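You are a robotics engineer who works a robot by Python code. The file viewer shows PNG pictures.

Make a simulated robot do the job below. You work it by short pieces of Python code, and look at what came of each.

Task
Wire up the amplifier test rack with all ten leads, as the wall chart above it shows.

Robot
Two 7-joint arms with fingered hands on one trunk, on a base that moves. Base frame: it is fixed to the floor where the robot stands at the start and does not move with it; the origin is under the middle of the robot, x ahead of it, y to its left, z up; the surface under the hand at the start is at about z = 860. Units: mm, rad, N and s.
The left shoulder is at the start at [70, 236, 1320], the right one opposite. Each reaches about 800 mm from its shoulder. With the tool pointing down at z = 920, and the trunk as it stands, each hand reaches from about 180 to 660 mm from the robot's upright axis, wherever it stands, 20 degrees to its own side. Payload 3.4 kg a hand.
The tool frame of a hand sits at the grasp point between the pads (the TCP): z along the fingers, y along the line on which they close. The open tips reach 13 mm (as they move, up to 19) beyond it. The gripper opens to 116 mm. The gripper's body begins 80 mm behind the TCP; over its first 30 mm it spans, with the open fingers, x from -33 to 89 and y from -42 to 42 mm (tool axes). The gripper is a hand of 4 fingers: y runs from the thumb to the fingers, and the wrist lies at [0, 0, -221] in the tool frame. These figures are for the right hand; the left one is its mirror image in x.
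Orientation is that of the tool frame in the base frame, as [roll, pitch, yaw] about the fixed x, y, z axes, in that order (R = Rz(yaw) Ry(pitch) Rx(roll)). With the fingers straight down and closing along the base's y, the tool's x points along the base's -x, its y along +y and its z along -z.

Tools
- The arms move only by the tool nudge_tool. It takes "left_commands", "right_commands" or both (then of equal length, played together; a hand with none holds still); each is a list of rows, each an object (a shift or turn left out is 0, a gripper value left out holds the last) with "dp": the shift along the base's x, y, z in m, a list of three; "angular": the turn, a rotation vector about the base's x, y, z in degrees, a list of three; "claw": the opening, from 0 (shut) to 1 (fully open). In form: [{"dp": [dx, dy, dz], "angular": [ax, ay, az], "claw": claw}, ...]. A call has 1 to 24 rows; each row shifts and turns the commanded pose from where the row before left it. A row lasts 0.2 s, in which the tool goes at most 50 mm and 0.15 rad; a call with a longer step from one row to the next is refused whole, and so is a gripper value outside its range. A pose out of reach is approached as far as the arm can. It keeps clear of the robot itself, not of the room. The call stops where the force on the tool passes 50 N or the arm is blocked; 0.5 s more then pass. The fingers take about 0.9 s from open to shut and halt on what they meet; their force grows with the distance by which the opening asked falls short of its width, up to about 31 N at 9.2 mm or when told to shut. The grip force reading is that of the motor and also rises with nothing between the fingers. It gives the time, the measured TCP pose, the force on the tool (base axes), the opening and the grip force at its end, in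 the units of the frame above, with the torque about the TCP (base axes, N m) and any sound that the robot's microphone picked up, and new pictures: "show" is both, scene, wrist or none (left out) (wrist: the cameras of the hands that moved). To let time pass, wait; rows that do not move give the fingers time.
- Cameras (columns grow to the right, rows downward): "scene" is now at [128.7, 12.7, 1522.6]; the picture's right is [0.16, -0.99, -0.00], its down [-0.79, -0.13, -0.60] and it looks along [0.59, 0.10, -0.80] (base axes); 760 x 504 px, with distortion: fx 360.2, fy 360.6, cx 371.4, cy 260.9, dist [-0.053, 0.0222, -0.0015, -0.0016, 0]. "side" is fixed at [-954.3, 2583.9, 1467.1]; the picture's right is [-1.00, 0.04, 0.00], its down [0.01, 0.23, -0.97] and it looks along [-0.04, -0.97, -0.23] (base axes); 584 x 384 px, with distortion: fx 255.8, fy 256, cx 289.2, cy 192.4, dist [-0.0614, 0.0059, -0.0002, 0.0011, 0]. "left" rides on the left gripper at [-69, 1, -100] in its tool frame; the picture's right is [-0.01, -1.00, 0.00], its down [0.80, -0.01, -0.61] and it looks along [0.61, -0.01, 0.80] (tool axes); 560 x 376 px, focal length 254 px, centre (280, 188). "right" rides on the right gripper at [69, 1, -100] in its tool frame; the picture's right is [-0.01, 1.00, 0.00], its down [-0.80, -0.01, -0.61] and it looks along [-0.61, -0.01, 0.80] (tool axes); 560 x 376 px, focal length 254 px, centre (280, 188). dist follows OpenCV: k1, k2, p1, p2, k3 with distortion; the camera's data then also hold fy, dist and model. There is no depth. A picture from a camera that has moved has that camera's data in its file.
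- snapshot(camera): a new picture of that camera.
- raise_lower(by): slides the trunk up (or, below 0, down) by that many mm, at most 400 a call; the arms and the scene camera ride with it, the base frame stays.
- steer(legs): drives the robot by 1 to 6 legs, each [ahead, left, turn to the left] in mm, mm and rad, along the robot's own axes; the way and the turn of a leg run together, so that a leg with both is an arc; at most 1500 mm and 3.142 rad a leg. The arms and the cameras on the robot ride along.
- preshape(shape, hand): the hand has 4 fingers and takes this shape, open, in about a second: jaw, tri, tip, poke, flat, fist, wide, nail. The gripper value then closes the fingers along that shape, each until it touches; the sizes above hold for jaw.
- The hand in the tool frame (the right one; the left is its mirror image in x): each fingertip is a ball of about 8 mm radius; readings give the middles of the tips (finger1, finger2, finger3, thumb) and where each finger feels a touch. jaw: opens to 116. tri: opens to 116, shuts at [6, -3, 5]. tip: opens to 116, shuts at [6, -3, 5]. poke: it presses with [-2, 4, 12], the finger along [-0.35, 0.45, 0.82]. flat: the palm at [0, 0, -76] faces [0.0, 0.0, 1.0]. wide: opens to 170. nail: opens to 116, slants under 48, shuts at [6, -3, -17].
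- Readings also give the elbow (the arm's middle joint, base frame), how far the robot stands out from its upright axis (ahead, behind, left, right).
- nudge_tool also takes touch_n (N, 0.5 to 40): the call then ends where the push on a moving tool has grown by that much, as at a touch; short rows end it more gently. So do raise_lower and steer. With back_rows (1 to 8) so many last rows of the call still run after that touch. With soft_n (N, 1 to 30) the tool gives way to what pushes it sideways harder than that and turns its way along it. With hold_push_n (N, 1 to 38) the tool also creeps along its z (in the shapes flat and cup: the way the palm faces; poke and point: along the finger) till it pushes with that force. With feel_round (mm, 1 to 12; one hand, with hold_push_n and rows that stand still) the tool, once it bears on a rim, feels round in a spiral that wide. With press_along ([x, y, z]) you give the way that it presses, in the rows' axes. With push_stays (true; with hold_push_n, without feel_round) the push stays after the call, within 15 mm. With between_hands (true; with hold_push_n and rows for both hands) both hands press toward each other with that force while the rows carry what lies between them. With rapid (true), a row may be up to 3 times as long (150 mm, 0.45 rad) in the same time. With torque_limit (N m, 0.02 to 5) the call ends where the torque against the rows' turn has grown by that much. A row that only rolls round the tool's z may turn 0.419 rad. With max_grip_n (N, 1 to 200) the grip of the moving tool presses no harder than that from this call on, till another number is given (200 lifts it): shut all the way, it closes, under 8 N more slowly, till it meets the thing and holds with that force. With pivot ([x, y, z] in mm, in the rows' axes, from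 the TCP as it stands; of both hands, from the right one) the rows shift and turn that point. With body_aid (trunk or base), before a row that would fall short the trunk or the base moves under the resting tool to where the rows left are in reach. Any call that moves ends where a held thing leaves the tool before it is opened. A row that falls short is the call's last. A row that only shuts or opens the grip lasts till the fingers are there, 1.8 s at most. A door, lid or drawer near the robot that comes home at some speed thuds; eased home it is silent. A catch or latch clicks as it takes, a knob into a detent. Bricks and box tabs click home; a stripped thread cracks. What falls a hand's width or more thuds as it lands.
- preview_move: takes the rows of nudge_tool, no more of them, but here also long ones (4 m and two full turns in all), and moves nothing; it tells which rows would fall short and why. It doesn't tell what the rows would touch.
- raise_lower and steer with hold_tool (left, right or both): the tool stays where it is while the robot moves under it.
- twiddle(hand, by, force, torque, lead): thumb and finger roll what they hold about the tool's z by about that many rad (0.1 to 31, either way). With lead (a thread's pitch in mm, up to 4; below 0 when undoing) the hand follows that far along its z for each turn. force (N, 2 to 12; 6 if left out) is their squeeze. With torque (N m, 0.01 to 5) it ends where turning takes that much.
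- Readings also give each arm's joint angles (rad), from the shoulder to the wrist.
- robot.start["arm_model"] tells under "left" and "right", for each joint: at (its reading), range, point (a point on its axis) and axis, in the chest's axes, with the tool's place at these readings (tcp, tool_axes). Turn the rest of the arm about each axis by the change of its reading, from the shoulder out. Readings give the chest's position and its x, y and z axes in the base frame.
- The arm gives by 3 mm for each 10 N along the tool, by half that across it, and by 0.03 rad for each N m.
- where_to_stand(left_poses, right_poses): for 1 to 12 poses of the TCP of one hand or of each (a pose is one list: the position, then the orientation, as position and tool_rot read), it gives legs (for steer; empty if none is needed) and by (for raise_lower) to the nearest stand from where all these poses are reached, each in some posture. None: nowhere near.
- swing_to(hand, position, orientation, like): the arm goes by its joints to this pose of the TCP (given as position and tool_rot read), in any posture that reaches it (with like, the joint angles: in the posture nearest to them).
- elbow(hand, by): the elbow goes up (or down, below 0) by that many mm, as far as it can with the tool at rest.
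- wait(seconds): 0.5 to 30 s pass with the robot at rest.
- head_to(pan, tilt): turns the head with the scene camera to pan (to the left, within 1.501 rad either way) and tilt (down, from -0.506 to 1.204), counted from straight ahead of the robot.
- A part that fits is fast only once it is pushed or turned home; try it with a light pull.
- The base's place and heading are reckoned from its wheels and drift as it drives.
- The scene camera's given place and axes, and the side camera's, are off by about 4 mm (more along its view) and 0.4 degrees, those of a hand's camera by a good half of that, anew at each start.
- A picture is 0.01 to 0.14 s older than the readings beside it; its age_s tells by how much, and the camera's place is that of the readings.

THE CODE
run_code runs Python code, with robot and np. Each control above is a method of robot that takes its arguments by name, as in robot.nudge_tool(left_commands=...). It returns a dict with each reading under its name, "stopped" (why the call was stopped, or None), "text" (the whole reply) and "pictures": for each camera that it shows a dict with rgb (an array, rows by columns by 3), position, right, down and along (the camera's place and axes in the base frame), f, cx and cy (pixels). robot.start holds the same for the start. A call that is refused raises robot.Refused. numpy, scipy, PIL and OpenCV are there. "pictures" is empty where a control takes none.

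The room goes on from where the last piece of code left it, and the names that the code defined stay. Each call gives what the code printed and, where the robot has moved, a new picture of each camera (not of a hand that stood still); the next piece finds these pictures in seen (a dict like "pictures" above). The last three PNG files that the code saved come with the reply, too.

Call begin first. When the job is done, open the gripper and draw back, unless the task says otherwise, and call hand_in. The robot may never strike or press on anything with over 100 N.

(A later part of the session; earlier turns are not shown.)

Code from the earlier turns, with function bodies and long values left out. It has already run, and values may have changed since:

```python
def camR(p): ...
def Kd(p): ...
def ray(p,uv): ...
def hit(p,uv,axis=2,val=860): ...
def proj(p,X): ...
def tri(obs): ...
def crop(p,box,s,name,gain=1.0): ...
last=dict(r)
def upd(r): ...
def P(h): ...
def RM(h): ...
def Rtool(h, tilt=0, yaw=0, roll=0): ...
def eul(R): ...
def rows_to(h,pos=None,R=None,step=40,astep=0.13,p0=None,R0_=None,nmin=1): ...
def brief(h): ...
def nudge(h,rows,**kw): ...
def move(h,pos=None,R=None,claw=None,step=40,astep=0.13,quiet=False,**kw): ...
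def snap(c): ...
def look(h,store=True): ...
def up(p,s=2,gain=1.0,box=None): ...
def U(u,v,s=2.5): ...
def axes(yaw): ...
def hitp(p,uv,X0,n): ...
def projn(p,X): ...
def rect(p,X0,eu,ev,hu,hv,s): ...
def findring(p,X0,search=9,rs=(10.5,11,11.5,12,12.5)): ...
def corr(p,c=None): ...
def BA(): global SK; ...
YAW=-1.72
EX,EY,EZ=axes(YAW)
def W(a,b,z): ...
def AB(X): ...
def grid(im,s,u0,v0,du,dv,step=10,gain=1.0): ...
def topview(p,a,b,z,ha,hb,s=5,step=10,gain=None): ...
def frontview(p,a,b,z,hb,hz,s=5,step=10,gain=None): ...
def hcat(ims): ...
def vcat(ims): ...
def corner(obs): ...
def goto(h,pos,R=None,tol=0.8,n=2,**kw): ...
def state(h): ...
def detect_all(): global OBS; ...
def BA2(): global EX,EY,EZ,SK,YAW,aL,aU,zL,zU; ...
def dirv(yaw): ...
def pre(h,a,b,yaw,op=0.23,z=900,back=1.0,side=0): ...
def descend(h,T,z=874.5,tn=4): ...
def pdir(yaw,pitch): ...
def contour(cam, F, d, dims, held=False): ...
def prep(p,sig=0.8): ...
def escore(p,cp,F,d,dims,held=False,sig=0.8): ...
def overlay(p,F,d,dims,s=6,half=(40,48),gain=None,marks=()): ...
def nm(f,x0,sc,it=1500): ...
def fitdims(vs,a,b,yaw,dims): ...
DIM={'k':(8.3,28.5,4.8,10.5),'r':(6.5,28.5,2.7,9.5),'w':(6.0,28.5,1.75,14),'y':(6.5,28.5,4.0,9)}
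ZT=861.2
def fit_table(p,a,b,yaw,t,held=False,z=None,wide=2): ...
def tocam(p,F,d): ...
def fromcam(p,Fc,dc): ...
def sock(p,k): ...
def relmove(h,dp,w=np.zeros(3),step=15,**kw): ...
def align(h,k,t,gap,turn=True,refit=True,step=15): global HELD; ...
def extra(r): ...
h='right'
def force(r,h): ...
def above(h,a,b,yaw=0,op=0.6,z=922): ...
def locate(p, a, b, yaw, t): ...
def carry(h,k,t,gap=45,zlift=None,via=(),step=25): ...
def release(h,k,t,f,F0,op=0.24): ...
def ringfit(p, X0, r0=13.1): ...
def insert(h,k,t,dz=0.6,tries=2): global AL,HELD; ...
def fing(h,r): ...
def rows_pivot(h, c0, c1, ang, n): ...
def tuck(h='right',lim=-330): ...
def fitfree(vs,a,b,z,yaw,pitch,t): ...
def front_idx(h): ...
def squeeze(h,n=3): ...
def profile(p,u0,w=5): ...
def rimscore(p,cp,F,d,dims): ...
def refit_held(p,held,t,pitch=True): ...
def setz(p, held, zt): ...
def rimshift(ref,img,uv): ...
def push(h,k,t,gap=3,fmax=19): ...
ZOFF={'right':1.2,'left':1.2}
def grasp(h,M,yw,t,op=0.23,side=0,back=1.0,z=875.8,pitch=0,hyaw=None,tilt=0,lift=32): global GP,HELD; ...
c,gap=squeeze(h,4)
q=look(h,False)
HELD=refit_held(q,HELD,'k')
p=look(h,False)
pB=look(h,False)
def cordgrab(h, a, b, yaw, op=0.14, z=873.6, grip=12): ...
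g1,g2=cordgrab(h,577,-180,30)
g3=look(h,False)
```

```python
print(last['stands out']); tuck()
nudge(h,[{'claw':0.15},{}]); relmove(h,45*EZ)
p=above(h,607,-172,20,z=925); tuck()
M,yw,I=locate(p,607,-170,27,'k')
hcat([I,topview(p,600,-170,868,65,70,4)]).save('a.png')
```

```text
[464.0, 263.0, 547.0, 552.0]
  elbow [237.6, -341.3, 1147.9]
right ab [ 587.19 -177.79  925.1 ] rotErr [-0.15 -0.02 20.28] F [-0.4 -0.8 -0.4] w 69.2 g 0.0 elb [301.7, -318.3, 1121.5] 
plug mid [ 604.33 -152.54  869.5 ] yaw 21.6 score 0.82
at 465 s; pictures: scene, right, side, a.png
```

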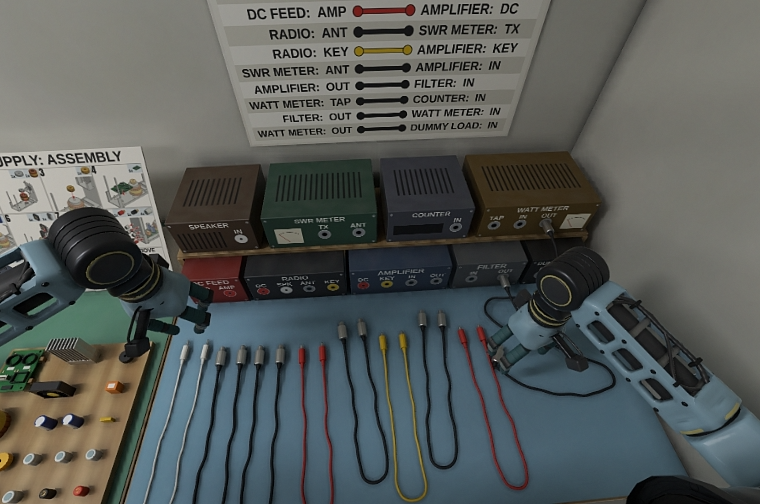

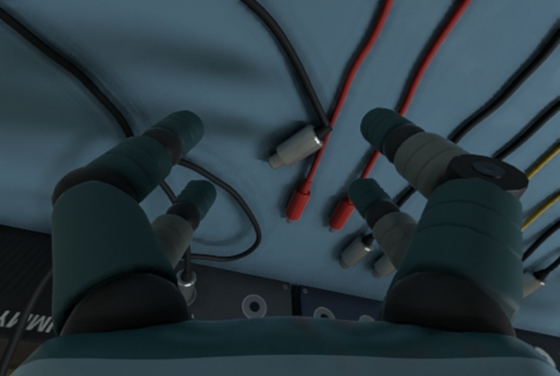

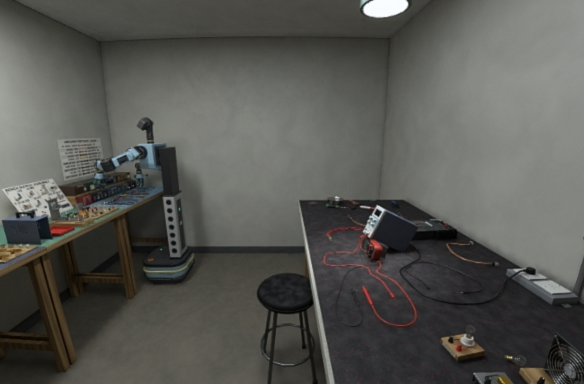

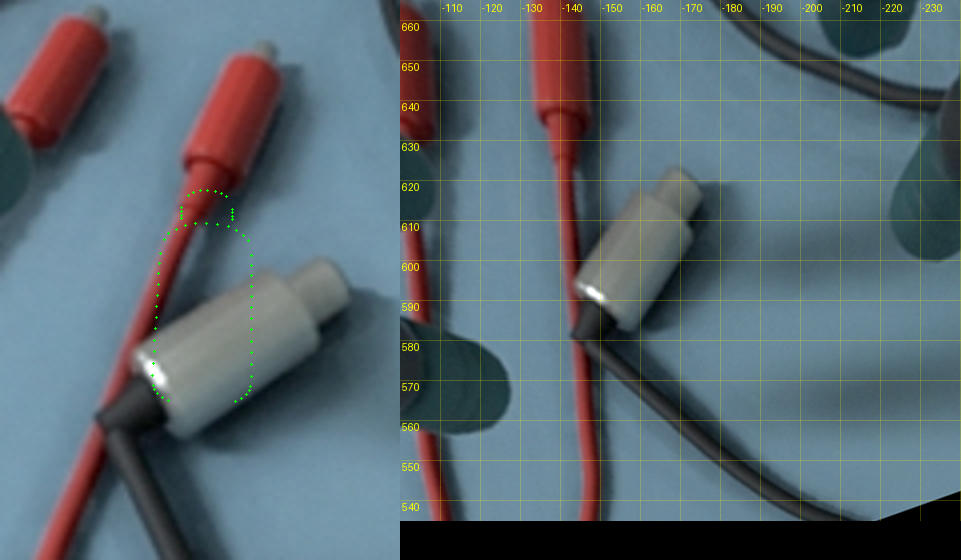

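```python
p=above(h,601,-158,-30,z=925); tuck()
M,yw,I=locate(p,601,-158,-34,'k'); I.save('b.png')
print(grasp(h,M,yw,'k',op=0.21,z=876.0,back=3.5,tilt=-7))
```

```text
right ab [ 582.55 -146.11  922.  ] rotErr [ -0.34  -0.02 -30.09] F [ 0.4  0.1 -0.6] w 69.2 g 0.0 elb [296.5, -259.8, 1074.1] 
plug mid [ 600.07 -159.8   869.5 ] yaw -34.0 score 0.92
right ab [ 581.99 -147.33  877.9 ] rotErr [  2.36   6.51 -33.95] F [ 0.4 -0.4  1.4] w 24.0 g 0.0 elb [300.1, -258.9, 1075.4] 
  mid in tool [-24.22   2.57   5.47] yaw in hand -1.7 score 0.88
  front gap 24.1 mid 2.5 z 3.4 | rear gap 8.8 | contacts [-18.    10.9    4.05 -19.02  -5.1    3.23] 4
  z by touch 4.8 grip 30.4
  refit [ 0.2   0.14 -0.7  -3.72] 0.714 0.849 pitch -3.8
True
at 477 s; pictures: scene, right, side, b.png, a.png
```

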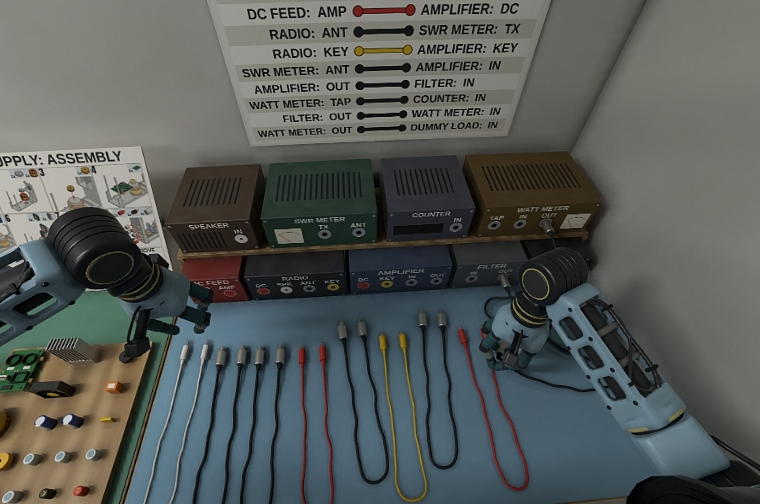

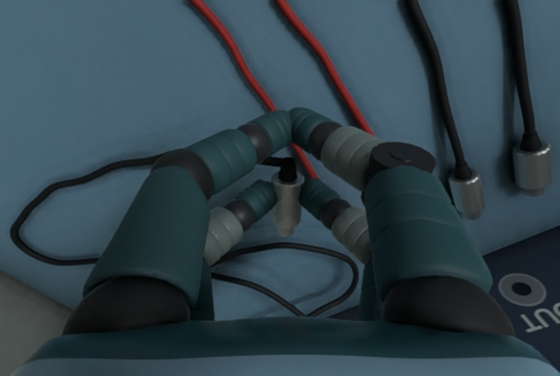

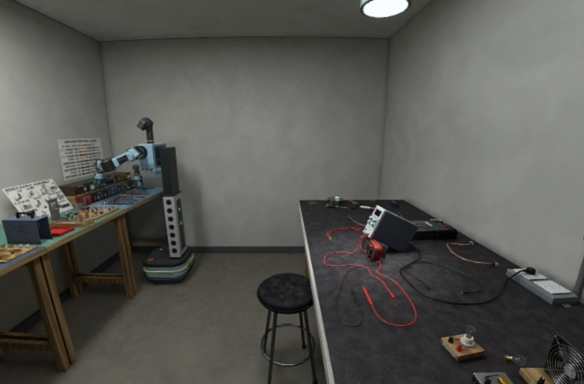

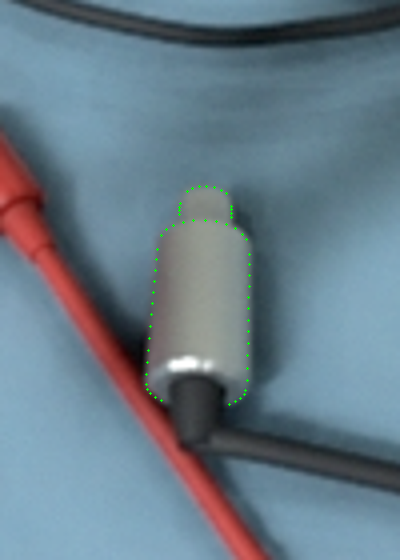

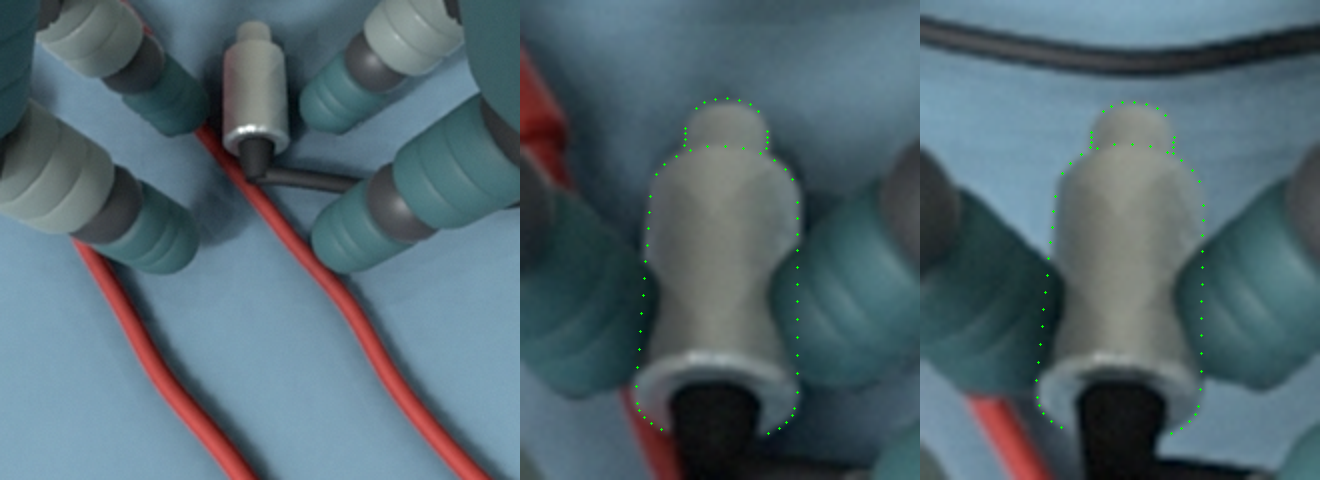

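```python
if carry(h,'WATT_IN','k'):
    tuck(); squeeze(h); insert(h,'WATT_IN','k')
```

```text
right ab [ 737.3 -237.1 1003.2] rotErr [ 0.33  0.16 -0.01] F [-0.7  0.  -0.1] w 0.2 g 31.4 elb [432.9, -323.7, 1188.2] 
  front gap 24.1 mid 2.5 z 3.4 | rear gap 8.8 | contacts [-17.97  11.3    4.3  -19.2   -4.73   2.67] 3
  refit [ 0.32  0.02  0.56 -0.76] 0.802 0.833 pitch 2.3
  align: tip-sock [-43.12   2.46   4.44] sock-SK [-0.   -0.19 -1.77] ring True turn [0.07 2.27 2.02]
  align: tip-sock [-21.28  -0.17  -1.38] sock-SK [0.   0.21 1.17] ring True turn [-0.   -0.11  0.1 ]
  align: tip-sock [-21.18  -0.39   0.71] sock-SK [-0.   -0.1  -0.74] ring True turn [0. 0. 0.]
  near [-4.08  0.17 -0.62]
  >> heard: snap
  push home -1.3:-1(0,-0) -0.4:1(0,2)[0,-1] 0.6:2(0,1)[0,-1] 1.3:4(-0,1)[0,-1] 2.5:5(0,1)[0,-1] 3.3:6(1,2)[0,-1] 3.9:9(1,2)[0,-1] 5.2:10(-0,2)[0,-1] 7.0:11(0,2)[0,-1] 8.8:10(-0,3)[0,-1] 9.5:12(0,3)[0,-1]
  pull test [-3.2  0.4  3.7] moved -0.4
right ab [ 755.98 -239.65 1049.2 ] rotErr [0.13 2.46 1.78] F [ 0.6  0.3 -0.5] w 28.1 g 0.0 elb [460.0, -312.8, 1209.0]
at 505 s; pictures: scene, right, side, b.png
```

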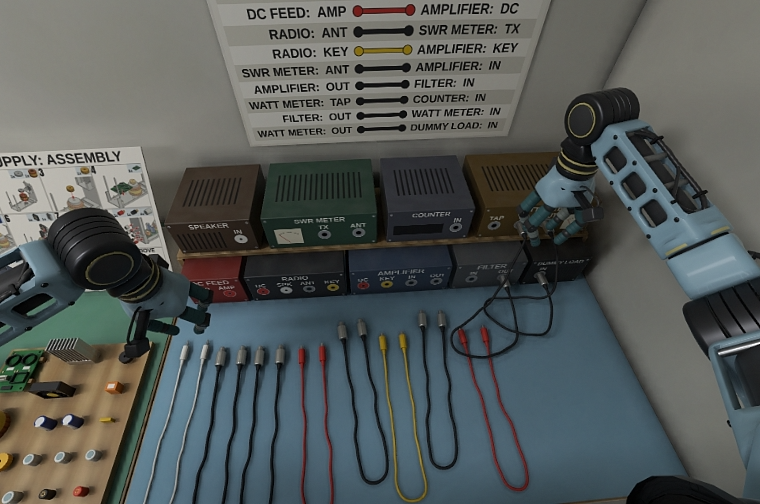

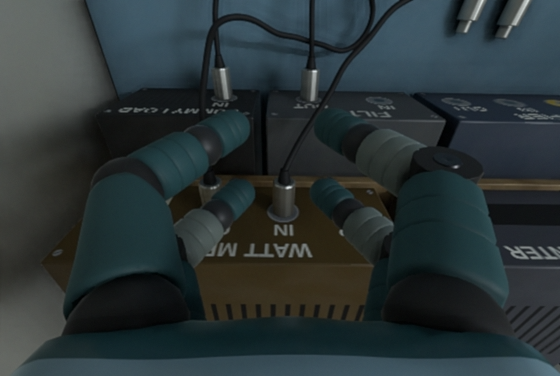

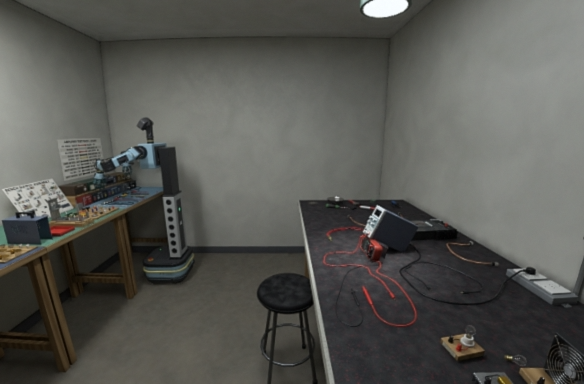

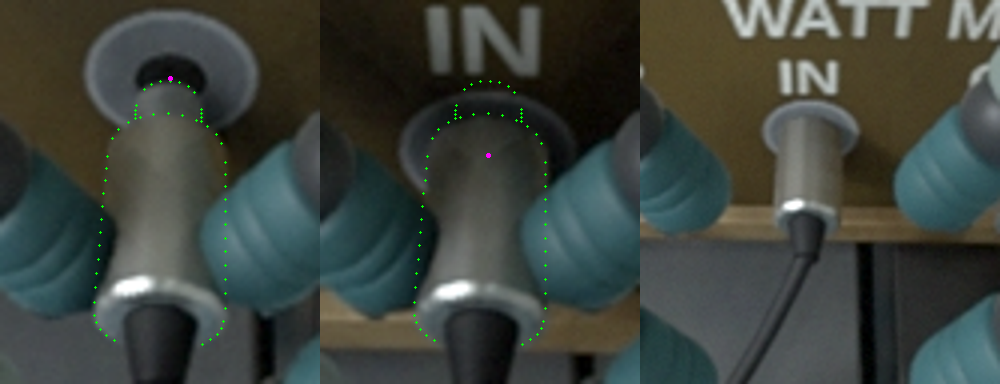

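```python
move(h,W(620,-190,1060),Rtool(h,0,YAW),claw=1,quiet=True); tuck()
move(h,W(570,-130,1000),Rtool(h,10,YAW),quiet=True); tuck(); pA=look(h,False)
move(h,W(620,0,980),Rtool(h,15,YAW-65),quiet=True); pB=look(h,False); state(h)
hcat([up(pA,2,1.6,(100,60,460,376)),up(pB,2,1.6,(100,60,460,376))]).save('a.png')
```

```text
elbow [362.4, -366.5, 1193.0]
  elbow [308.6, -347.5, 1154.3]
right ab [622.48  -0.28 979.1 ] rotErr [ -9.32 -12.81 -64.21] F [-0.1  1.2 -0.2] w 115.2 g 0.1 elb [460.7, -233.2, 1133.8]
at 513 s; pictures: scene, right, side, a.png
```

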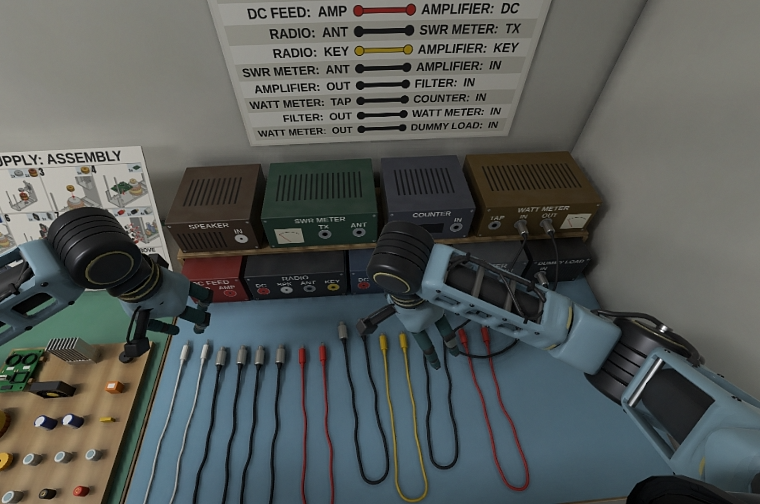

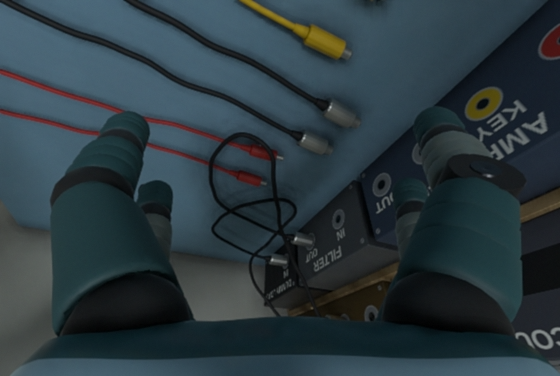

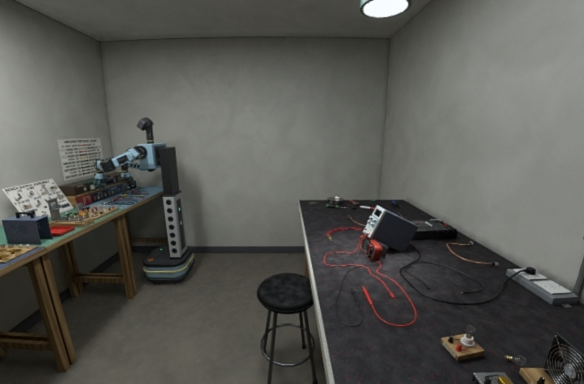

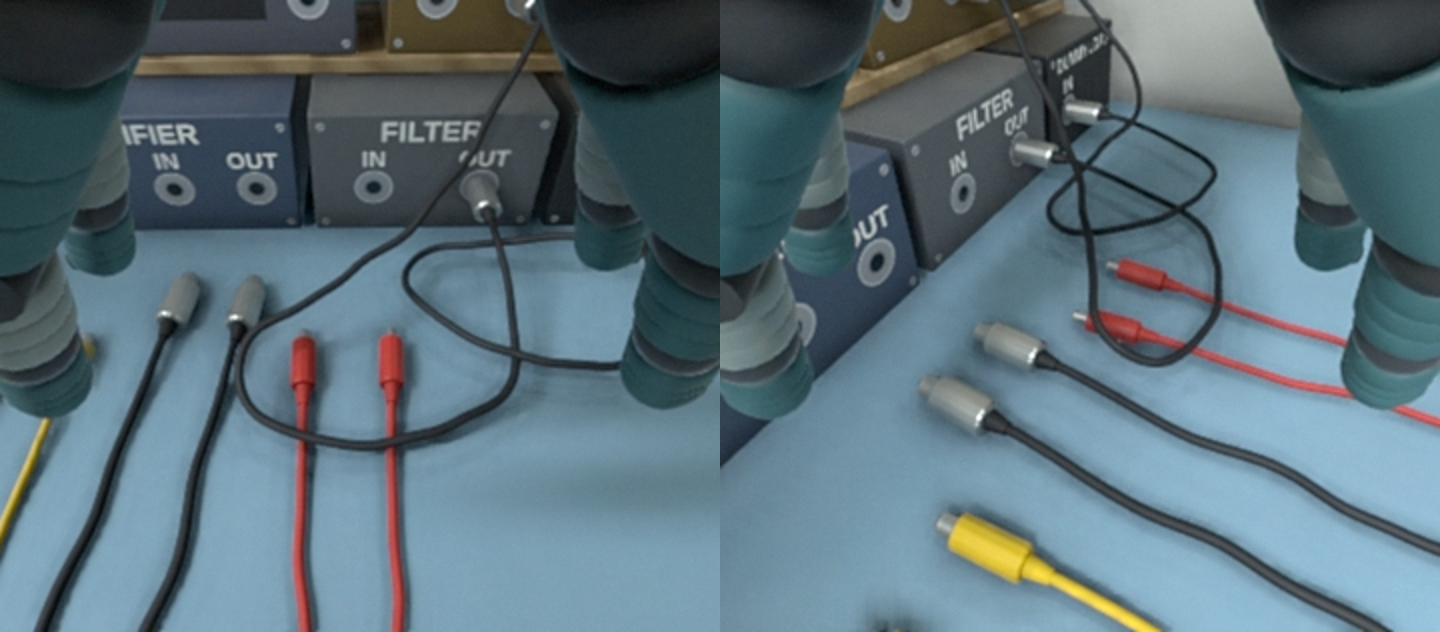

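```python
def UB(u,v,s,box): return (559-(box[0]+(u+.5)/s-.5),375-(box[1]+(v+.5)/s-.5))
def curve3d(pA,ptsA,pB,ptsB):
    cA,cB=corr(pA),corr(pB);B=np.array(ptsB,float);t=np.linspace(0,len(B)-1,300)
    from scipy.interpolate import CubicSpline
    Bs=CubicSpline(np.arange(len(B)),B)(t)
    for uv in ptsA:
        out=[];es=[]
        for b in Bs:
            X,e=tri([(cA,uv),(cB,b)]);out.append(X);es.append(np.abs(e).sum())
        es=np.array(es);idx=[i for i in range(1,299) if es[i]<=es[i-1] and es[i]<es[i+1] and es[i]<4 and out[i][2]>855]
        print([np.round(AB(out[i])).tolist() for i in idx])
bx=(100,60)
A_=[UB(*q,2,bx) for q in[(470,150),(410,232),(340,280),(280,314),(246,345),(240,380),(260,415),(304,436),(350,445),(392,446),(450,428),(505,395)]]
B_=[UB(q[0]-720,q[1],2,bx) for q in[(1005,5),(1045,90),(1075,165),(1090,250),(1096,315),(1120,350),(1155,362),(1190,345),(1218,298),(1212,245),(1185,210),(1130,183)]]
curve3d(pA,A_,pB,B_)
```

```text
[[730.0, -192.0, 945.0]]
[[695.0, -158.0, 917.0]]
[[672.0, -121.0, 905.0], [638.0, -122.0, 938.0]]
[[657.0, -90.0, 896.0], [615.0, -100.0, 944.0]]
[[644.0, -74.0, 888.0], [604.0, -88.0, 940.0]]
[[629.0, -72.0, 881.0], [598.0, -84.0, 925.0]]
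[[612.0, -83.0, 876.0], [610.0, -84.0, 880.0], [608.0, -85.0, 882.0], [602.0, -87.0, 893.0]]
[[607.0, -104.0, 867.0], [606.0, -104.0, 869.0]]
[[604.0, -125.0, 863.0]]
[[603.0, -145.0, 864.0]]
[[609.0, -172.0, 868.0]]
[[624.0, -201.0, 871.0]]
at 513 s; pictures: none, as the robot has not moved
```

```python
move(h,W(618,-72,960),Rtool(h,0,YAW),claw=0.2,quiet=True)
goto(h,W(618,-73,915),Rtool(h,0,YAW)); descend(h,W(618,-73,915),888,3); g1=look(h,False)
r=nudge(h,[{'claw':0.0},{}],max_grip_n=12); fing(h,r); g2=look(h,False)
relmove(h,25*EZ); g3=look(h,False)
hcat([up(x_,1.8,1.7,(140,80,420,376)) for x_ in(g1,g2,g3)]).save('a.png')
```

```text
right ab [617.19 -72.26 888.5 ] rotErr [-0.15 -0.11 -0.01] F [-0.1  0.  -0.1] w 22.3 g 0.2 elb [421.8, -320.9, 1173.5] 
  touch None tips [[18.6, 7.3, 5.8], [-19.0, 7.7, 6.2], [-18.7, -9.5, 6.5], [17.8, -2.9, 5.5]] g 12.0 w 0.1
at 527 s; pictures: scene, right, side, a.png
```

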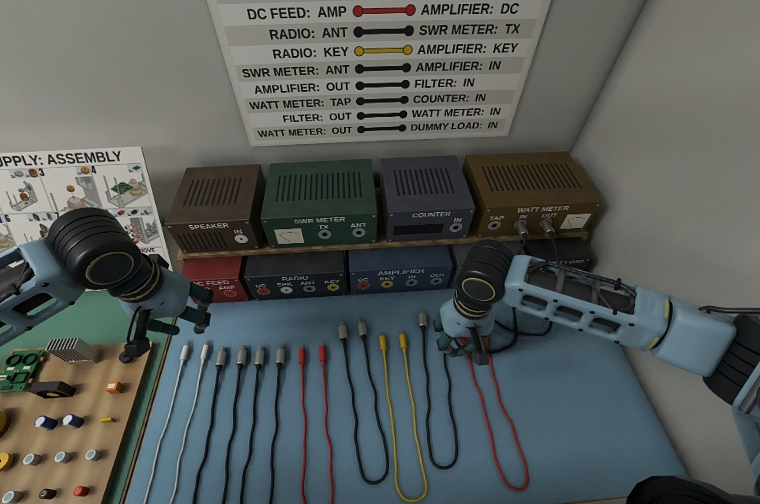

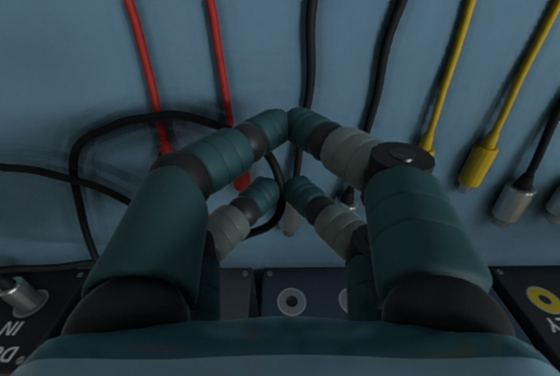

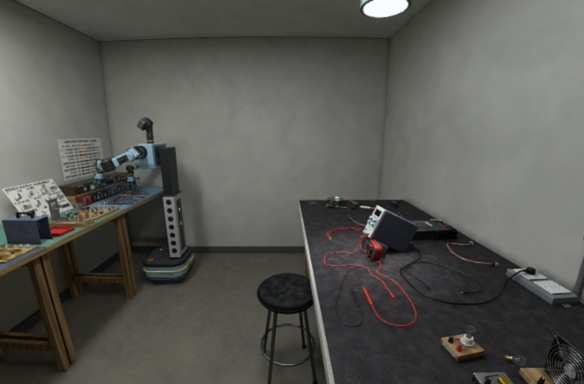

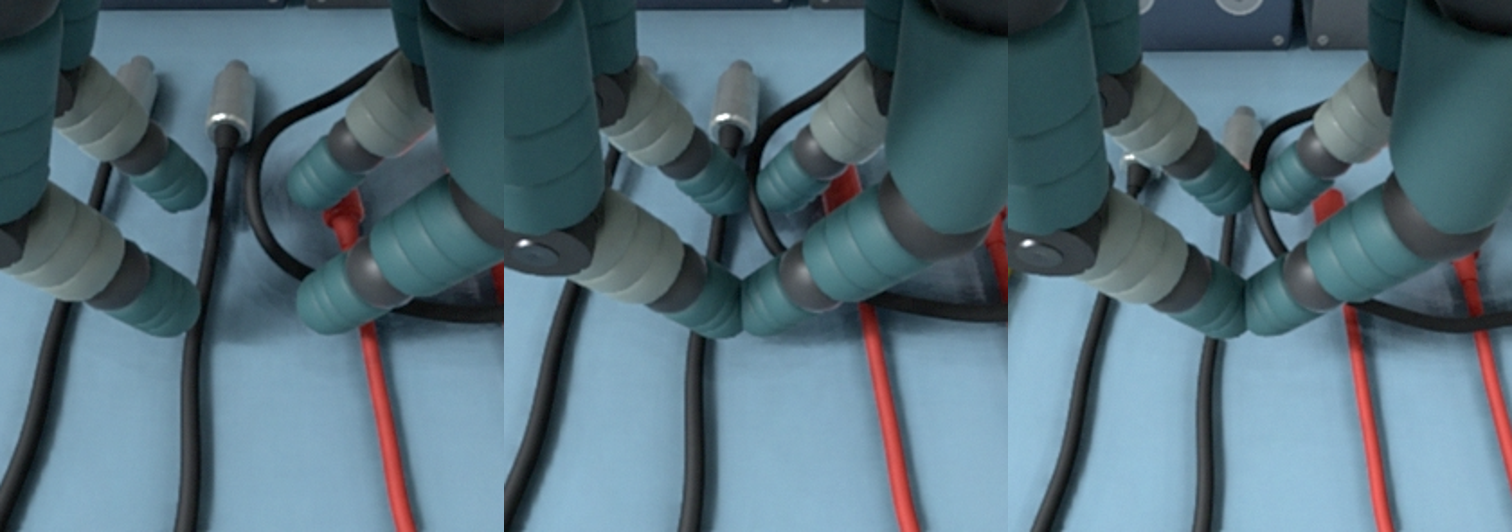

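```python
def tuck(h='right',lim=-325):
    for i in range(2):
        if last['right_elbow'][1]<lim:
            r=upd(robot.elbow(hand='right',by=-45)); extra(r)
tuck(lim=-300)
for a,b,z,yw in[(595,-135,915,15),(580,-195,910,30),(580,-255,900,42)]:
    move(h,W(a,b,z),Rtool(h,0,YAW+yw),step=15,quiet=True); state(h); tuck(lim=-310)
descend(h,P(h),880,3)
nudge(h,[{'claw':0.2},{}]); relmove(h,60*EZ); tuck()
move(h,W(600,-130,960),Rtool(h,0,YAW),claw=0.9,quiet=True); tuck()
```

```text
right ab [ 594.9  -133.85  914.4 ] rotErr [ 0.41 -0.25 15.36] F [-0.2  0.  -0.3] w 0.1 g 12.2 elb [333.0, -322.9, 1125.5] 
right ab [ 580.29 -194.8   911.5 ] rotErr [ 0.2   0.05 29.62] F [-0.8  0.5  0.3] w 0.1 g 12.1 elb [282.0, -304.3, 1106.4] 
right ab [ 579.54 -254.55  898.  ] rotErr [-0.31  0.08 42.23] F [ 0.5 -0.1  1.9] w 0.1 g 11.8 elb [271.9, -331.5, 1130.3] 
right ab [ 578.98 -255.87  880.8 ] rotErr [-0.14 -0.05 42.17] F [0.6 0.4 1.8] w 0.1 g 11.9 elb [266.7, -277.9, 1084.9]
at 548 s; pictures: scene, right, side
```

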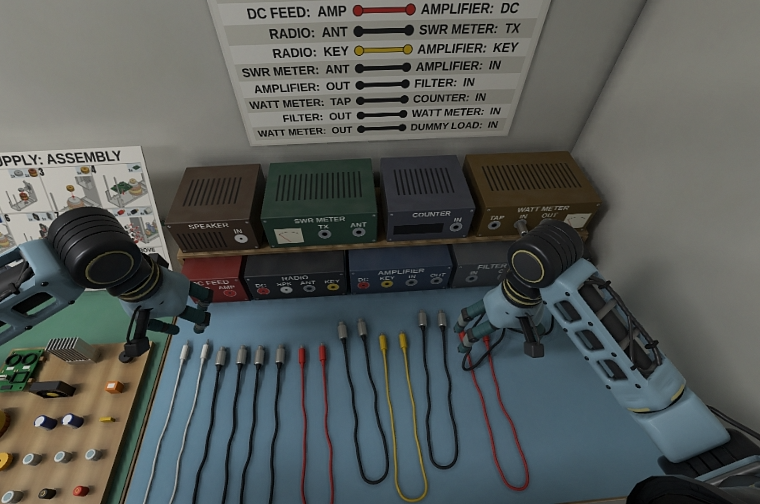

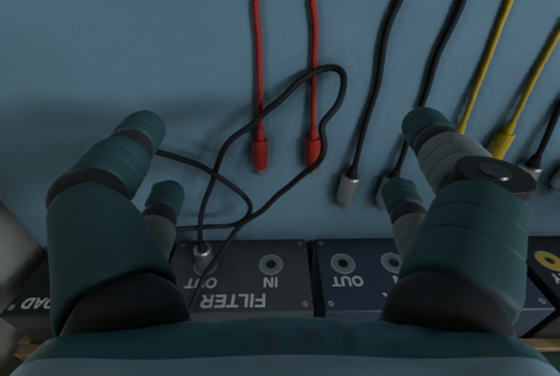

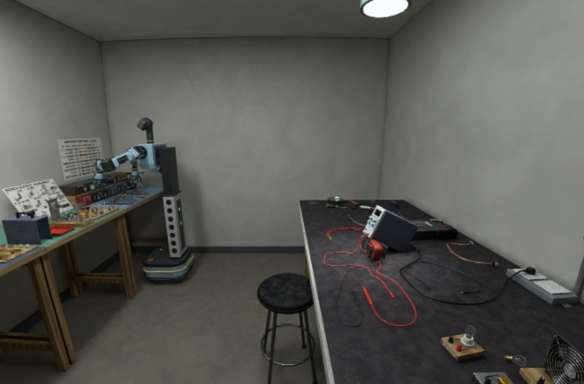

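```python
def pick(h,a,b,yaw,t,z=930,go=True,**kw):
    global M,yw
    if P(h)[2]<z-8: relmove(h,(z-P(h)[2])*EZ)
    p=above(h,a,b,yaw,z=z)
    if h=='right': tuck(lim=-345)
    M,yw,I=locate(p,a,b,yaw,t)
    hcat([I,topview(p,a-15,b,868,65,70,4)]).save('c.png')
    if go and np.hypot(M[0]-a,M[1]-b)<9 and abs(yw-yaw)<12: return grasp(h,M,yw,t,**kw)
    print('NOT GRASPED'); return False
s=snap('scene'); print([AB(hit(s,uv,2,869)) for uv in[(441,319),(422,318),(403,339),(382,341),(363,328),(342,330)]])
pick(h,682,-57,-5,'k',z=945,go=False)
```

```text
[array([691.67, -62.15, 869.  ]), array([696.95, -23.44, 869.  ]), array([653.04,  21.45, 869.  ]), array([651.82,  63.27, 869.  ]), array([683.01,  98.96, 869.  ]), array([681.53, 141.31, 869.  ])]
right ab [659.62 -55.51 942.6 ] rotErr [ 0.2  -0.07 -5.34] F [-0.3  0.5 -1. ] w 68.9 g 0.0 elb [413.6, -246.9, 1105.0] 
plug mid [685.28 -64.27 869.5 ] yaw -4.3 score 0.78
NOT GRASPED
at 551 s; pictures: scene, right, side, c.png
```

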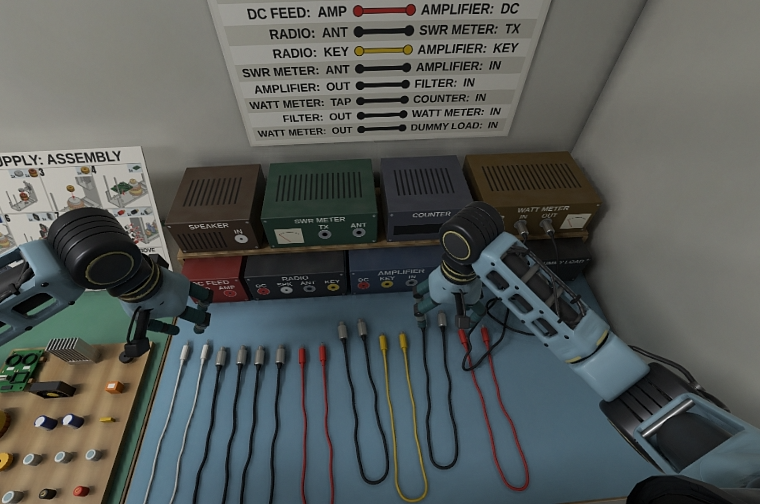

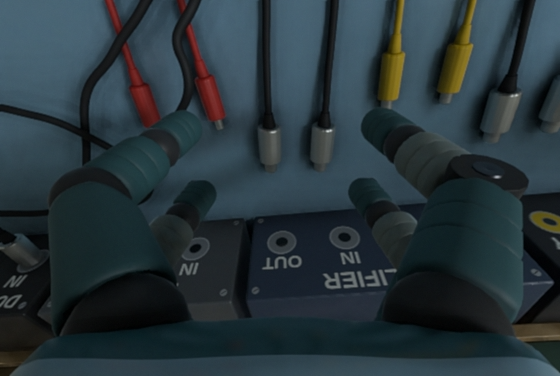

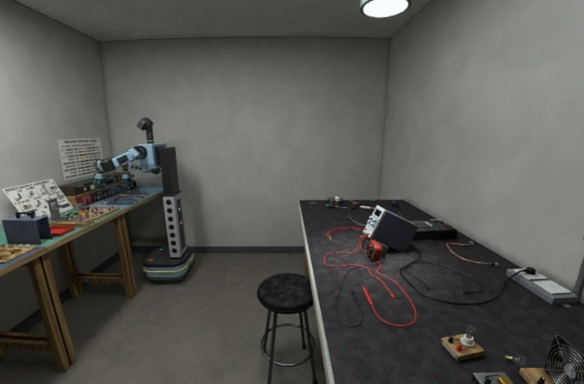

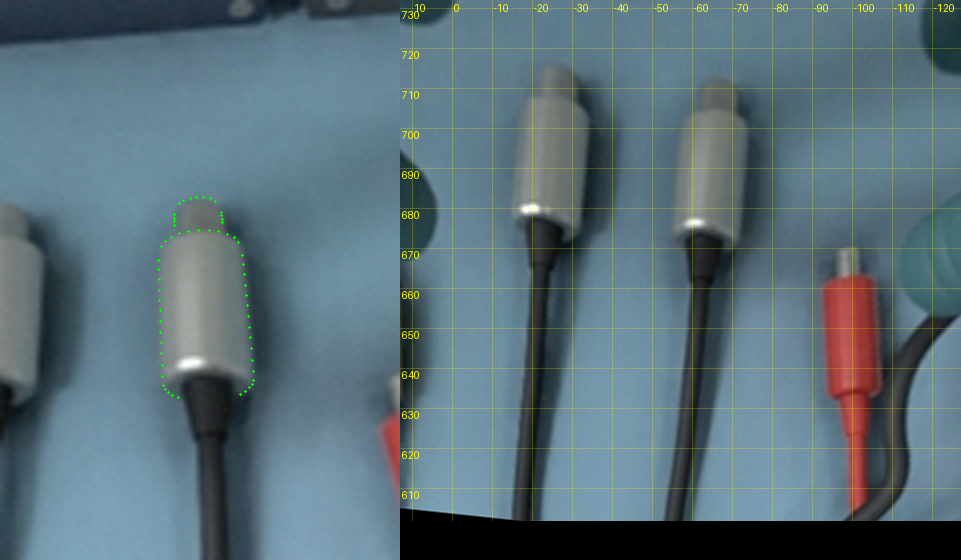

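```python
if grasp(h,M,yw,'k',op=0.21):
    ok=carry(h,'FIL_IN','k',zlift=935,via=[(690,-85,935)],gap=40)
    q=look(h,False)
```

```text
right ab [664.59 -61.16 876.4 ] rotErr [ 0.14 -0.07 -4.25] F [-0.1  0.1  0. ] w 24.4 g 0.0 elb [398.3, -242.0, 1092.8] 
  mid in tool [-21.78   0.85   7.47] yaw in hand 0.8 score 0.72
  front gap 24.4 mid 0.5 z 4.5 | rear gap 11.5 | contacts [-19.18   7.1    6.88 -19.23  -5.55   6.52] 4
  z by touch 7.9 grip 5.0
  refit [-1.67  0.75 -1.04  0.22] 0.527 0.763 pitch 0.3
right ab [ 681.74 -140.69  902.5 ] rotErr [-0.04 -0.29 -0.07] F [-0.5 -0.3 -0.5] w 0.0 g 4.6 elb [396.7, -286.2, 1119.5]
at 565 s; pictures: scene, right, side, a.png
```

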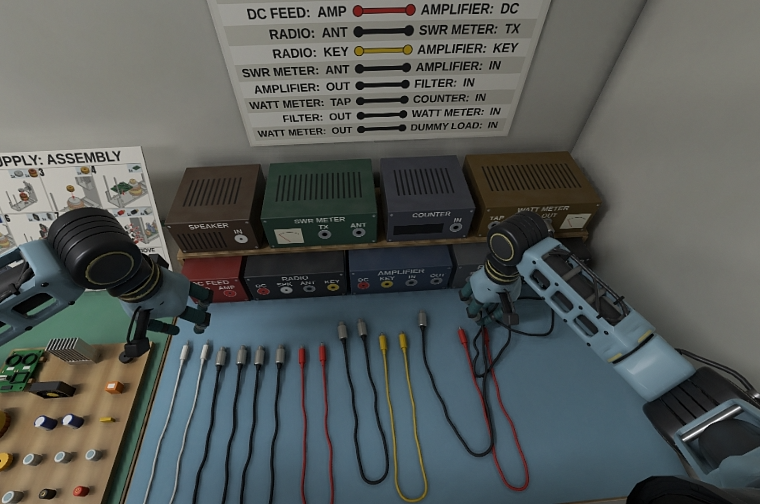

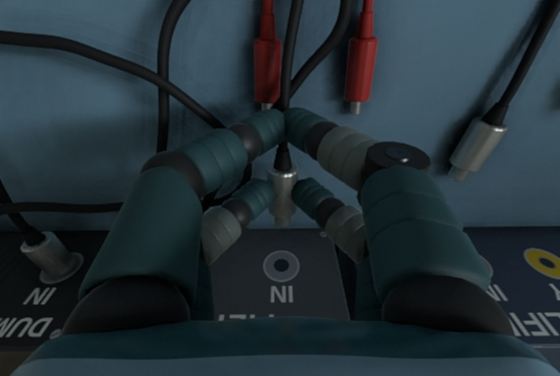

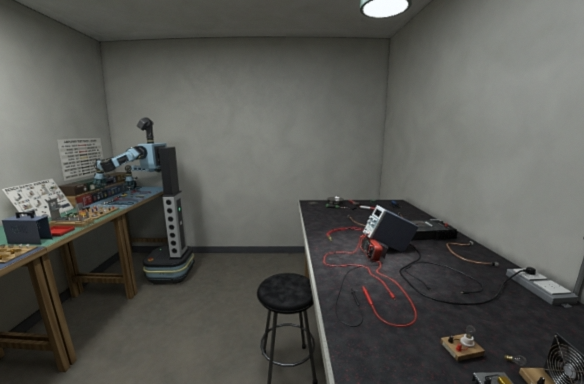

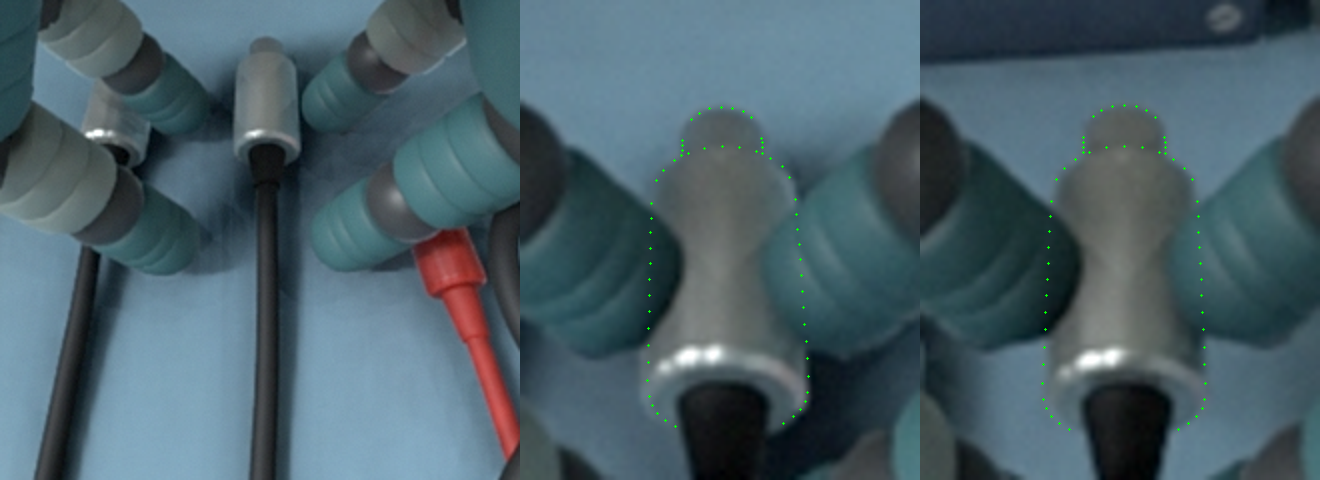

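```python
def seat(h,up_=0.9):
    r=nudge(h,[{'dp':[0,0,-0.001]}]*10,touch_n=2); z0=P(h)[2]
    r=nudge(h,[{},{},{}]); f=force(r,h)[2]
    if f>0.8 or up_: r=nudge(h,[{'dp':[0,0,(max(f,0)*0.3+up_*0.5)/1000]},{},{}])
    print('  seat z',z0,'f',round(f,1),'->',P(h)[2],round(force(r,h)[2],1))
def closefit(h,t,hy,back=1.0,pitch=0,zm=None,lift=32,g1=None,yw=None):
    global HELD,GP
    d=dirv(hy);fx=np.array([-19. if h=='right' else 19.,0,4.5]);dims=DIM[t];zm=ZT+dims[0] if zm is None else zm
    if g1 is None: g1=look(h,False)
    r=nudge(h,[{'claw':0},{},{}],max_grip_n=200)
    g2=look(h,False);cp=corr(g2);best=None
    M0=g2['tcp']+g2['Rt']@(fx+np.array([0,np.array(last[h+'_fingertips'])[1:3,1].mean(),0]))+back*d
    for da in(-3,0,3):
        for y0 in set((hy if yw is None else yw,hy)):
            x=np.array([M0@EX+da,M0@EY,y0])
            for sig in(1.5,0.8):
                s=nm(lambda x:-escore(g2,cp,W(x[0],x[1],zm)+14.2*pdir(x[2],pitch),pdir(x[2],pitch),dims,True,sig),x,[1,1,2],150);x=s.x
            if best is None or s.fun<best.fun: best=s
    x=best.x;dd=pdir(x[2],pitch);F=W(x[0],x[1],zm)+14.2*dd;mt=(F-14.2*dd-g2['tcp'])@g2['Rt']
    print('  mid in tool',mt,'yaw in hand',round(x[2]-hy,1),'score',round(-best.fun,2),'grip',last[h+'_grip_force'])
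    HELD=tocam(g2,F,dd)
    if last[h+'_grip_force']>20: nudge(h,[{'dp':[0,0,lift/4000]}]*4)
    g3=look(h,False); GP=(g1,g2,g3); c,gap=squeeze(h,4)
    if c is not None:
        zc=c[:,2].mean()+ZOFF[h]; print('  z by touch',round(zc,1),'grip',last[h+'_grip_force']); HELD=setz(g3,HELD,(zc+2*mt[2])/3)
    HELD=refit_held(g3,HELD,t)
    hcat([up(g1,1.6,1.5,(150,130,410,370)),overlay(g2,F,dd,DIM[t],4),overlay(g3,*fromcam(g3,*HELD),DIM[t],4)]).save('a.png')
    return c is not None and gap<2*dims[0]+11.5 and last[h+'_grip_force']>20
def grasp(h,M,yw,t,op=0.21,side=0,back=1.0,pitch=0,hyaw=None,tilt=0,lift=32,z=None):
    hy=yw if hyaw is None else hyaw
    d=dirv(hy);R=Rtool(h,tilt,YAW+hy);fx=np.array([-19. if h=='right' else 19.,0,4.5])
    T=W(M[0],M[1],(z or 878)-4.5)-back*d+side*np.cross(EZ,d)-R@fx; zt=T[2]
    goto(h,np.array([T[0],T[1],zt+22]),R,claw=op)
    if h=='right': tuck(lim=-350)
    r=descend(h,T,zt)
    if r['stopped'] and P(h)[2]>zt+1.5:
        print('BLOCKED'); up(look(h,False),3,1.5,(130,100,430,376)).save('a.png'); return False
    if z is None: seat(h)
    return closefit(h,t,hy,back,pitch,M[2],lift,yw=yw)
move(h,W(670,-68,915),None,step=15,quiet=True); goto(h,W(665,-66,900),Rtool(h,0,YAW-3)); descend(h,P(h),878,2)
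nudge(h,[{'claw':0.17},{}]); seat(h)
ok=closefit(h,'k',-3); print(ok)
```

```text
>> stopped in row 6 (right hand): the force on the tool changed by as much as was asked; the commanded pose now lies on the row's line, as far along as the tool got
right ab [665.33 -66.04 880.8 ] rotErr [-0.04 -0.11 -3.27] F [0.1 0.1 1.3] w 0.0 g 4.7 elb [400.0, -249.4, 1098.4] stopped in row 6 (right hand): the force on the tool changed by as much as was asked; the commanded pose now lies on the row's line, as far along as the tool got
  >> stopped in row 10 (right hand): the force on the tool changed by as much as was asked; the commanded pose now lies on the row's line, as far along as the tool got
  seat z 873.4 f 2.0 -> 876.0 -0.0
  mid in tool [-21.45  -0.08   6.24] yaw in hand -2.0 score 0.75 grip 30.7
  front gap 24.4 mid 1.1 z 4.3 | rear gap 16.0 | contacts [-17.77   9.15   4.08 -19.32  -7.18   4.  ] 4
  z by touch 5.2 grip 31.0
  refit [-0.15  0.21  0.07  0.94] 0.779 0.803 pitch 0.9
True
at 582 s; pictures: scene, right, side, a.png
```

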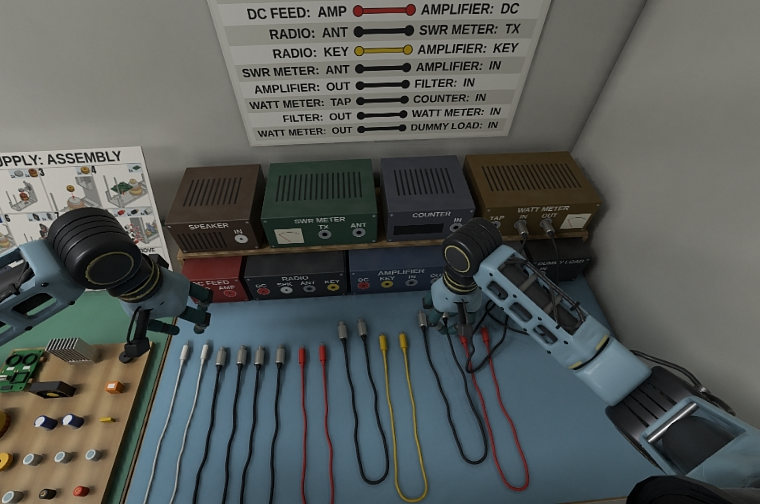

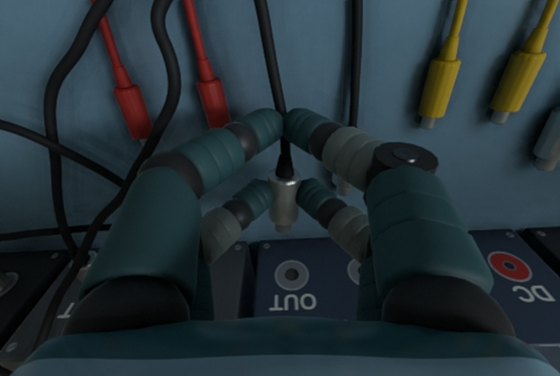

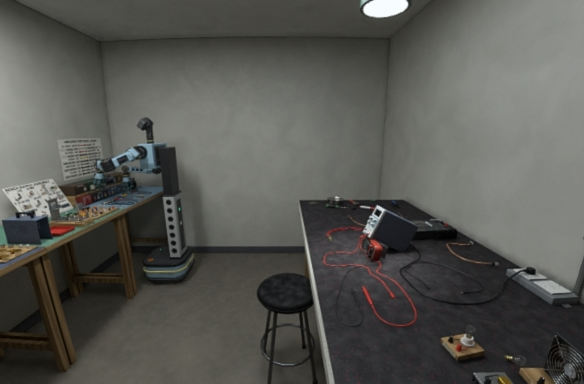

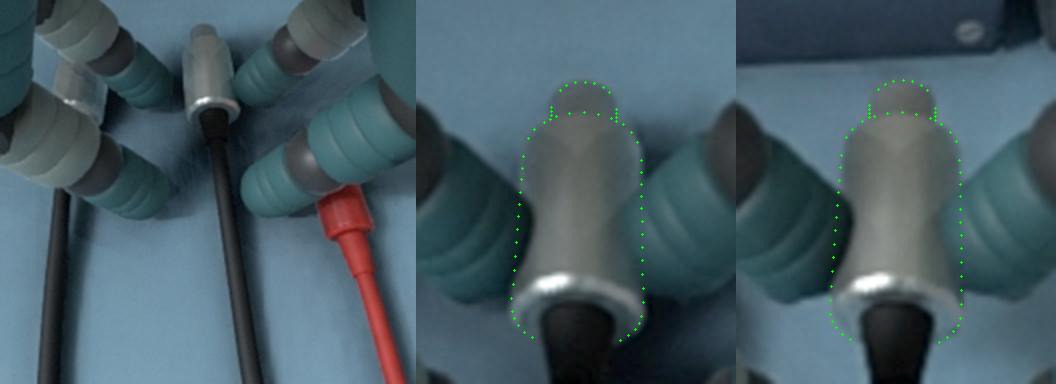

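```python
def push(h,k,t,gap=3,fmax=19):
    cmd=-gap;snapd=False;log=[];res='full';last_f=0;deps=[]
    r=nudge(h,[{},{},{}]);F0=force(r,h);dep=cmd
    q=look(h,False);F,d=fromcam(q,*HELD);uv=projn(corr(q),F-28*d+3*EZ);Lp=DIM[t][3]
    for i in range(28):
        st=1.5 if (snapd or dep<2.5) else 2.0
        r=nudge(h,[{'dp':(EX*st/1000).tolist()},{},{}],show='wrist');cmd+=st
        Fm=force(r,h)-F0;dep=cmd+Fm[0]/2.2;deps.append(dep)
        sh=rimshift(q['rgb'],r['pictures'][h]['rgb'],uv)
        log.append('%.1f:%.0f(%.0f,%.0f)'%(dep,-Fm[0],Fm[1],Fm[2])+('[%d,%d]'%sh[:2] if max(abs(sh[0]),abs(sh[1]))>1 else ''))
        if 'heard' in r['text']: snapd=snapd or 'snap' in r['text'] or 'click' in r['text']
        if r['stopped'] or 'out of reach' in r['text']: res='stop';break
        if not snapd and (max(abs(sh[0]),abs(sh[1]))>=(3 if dep<4 else 4)): res='slip';break
        if not snapd and -Fm[0]>5.5 and dep<3.5 and len(deps)>2 and deps[-1]-deps[-3]<1.0: res='miss';break
        if snapd and -Fm[0]>12.5 and last_f<-Fm[0]-1.5: res='home';break
        if -Fm[0]>fmax or dep>Lp+6: res='home' if snapd else 'hard';break
        last_f=-Fm[0]
    print('  push',res,' '.join(log)); return res,-Fm[0],F0
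if carry(h,'FIL_IN','k',zlift=935,via=[(690,-85,935)],gap=40): insert(h,'FIL_IN','k')
```

```text
right ab [ 681.69 -142.39  902.  ] rotErr [ 0.04  0.06 -0.18] F [0.2 0.2 1. ] w 0.0 g 30.9 elb [396.2, -286.2, 1119.2] 
  refit [0.04 0.04 0.01 0.12] 0.823 0.824 pitch 1.1
  align: tip-sock [-39.6   -0.34   0.94] sock-SK [ 0.    0.05 -0.33] ring True turn [0.03 1.07 1.8 ]
  align: tip-sock [-23.15   0.93   1.27] sock-SK [-0.   -1.5  -1.95] ring True turn [-0.   -0.14  0.03]
  align: tip-sock [-20.01   0.24  -1.43] sock-SK [-0.   -0.5  -0.38] ring True turn [0. 0. 0.]
  near [-3.07 -0.34  1.45]
  >> heard: snap
  push home -1.4:-0(0,-0) 0.1:-0(-0,0) 0.9:1(-0,0) 1.7:3(-0,0) 2.9:3(-0,0) 3.9:6(-0,1) 4.6:9(-0,1) 5.4:11(-0,2) 8.1:10(-0,2) 9.4:10(-0,1) 9.2:14(-0,3)
  pull test [-3.   2.6] moved -0.2
right ab [ 697.61 -142.83  950.2 ] rotErr [0.05 0.74 1.65] F [-0.4 -0.5 -1.3] w 28.4 g 0.1 elb [413.9, -287.6, 1133.5]
at 608 s; pictures: scene, right, side, b.png
```

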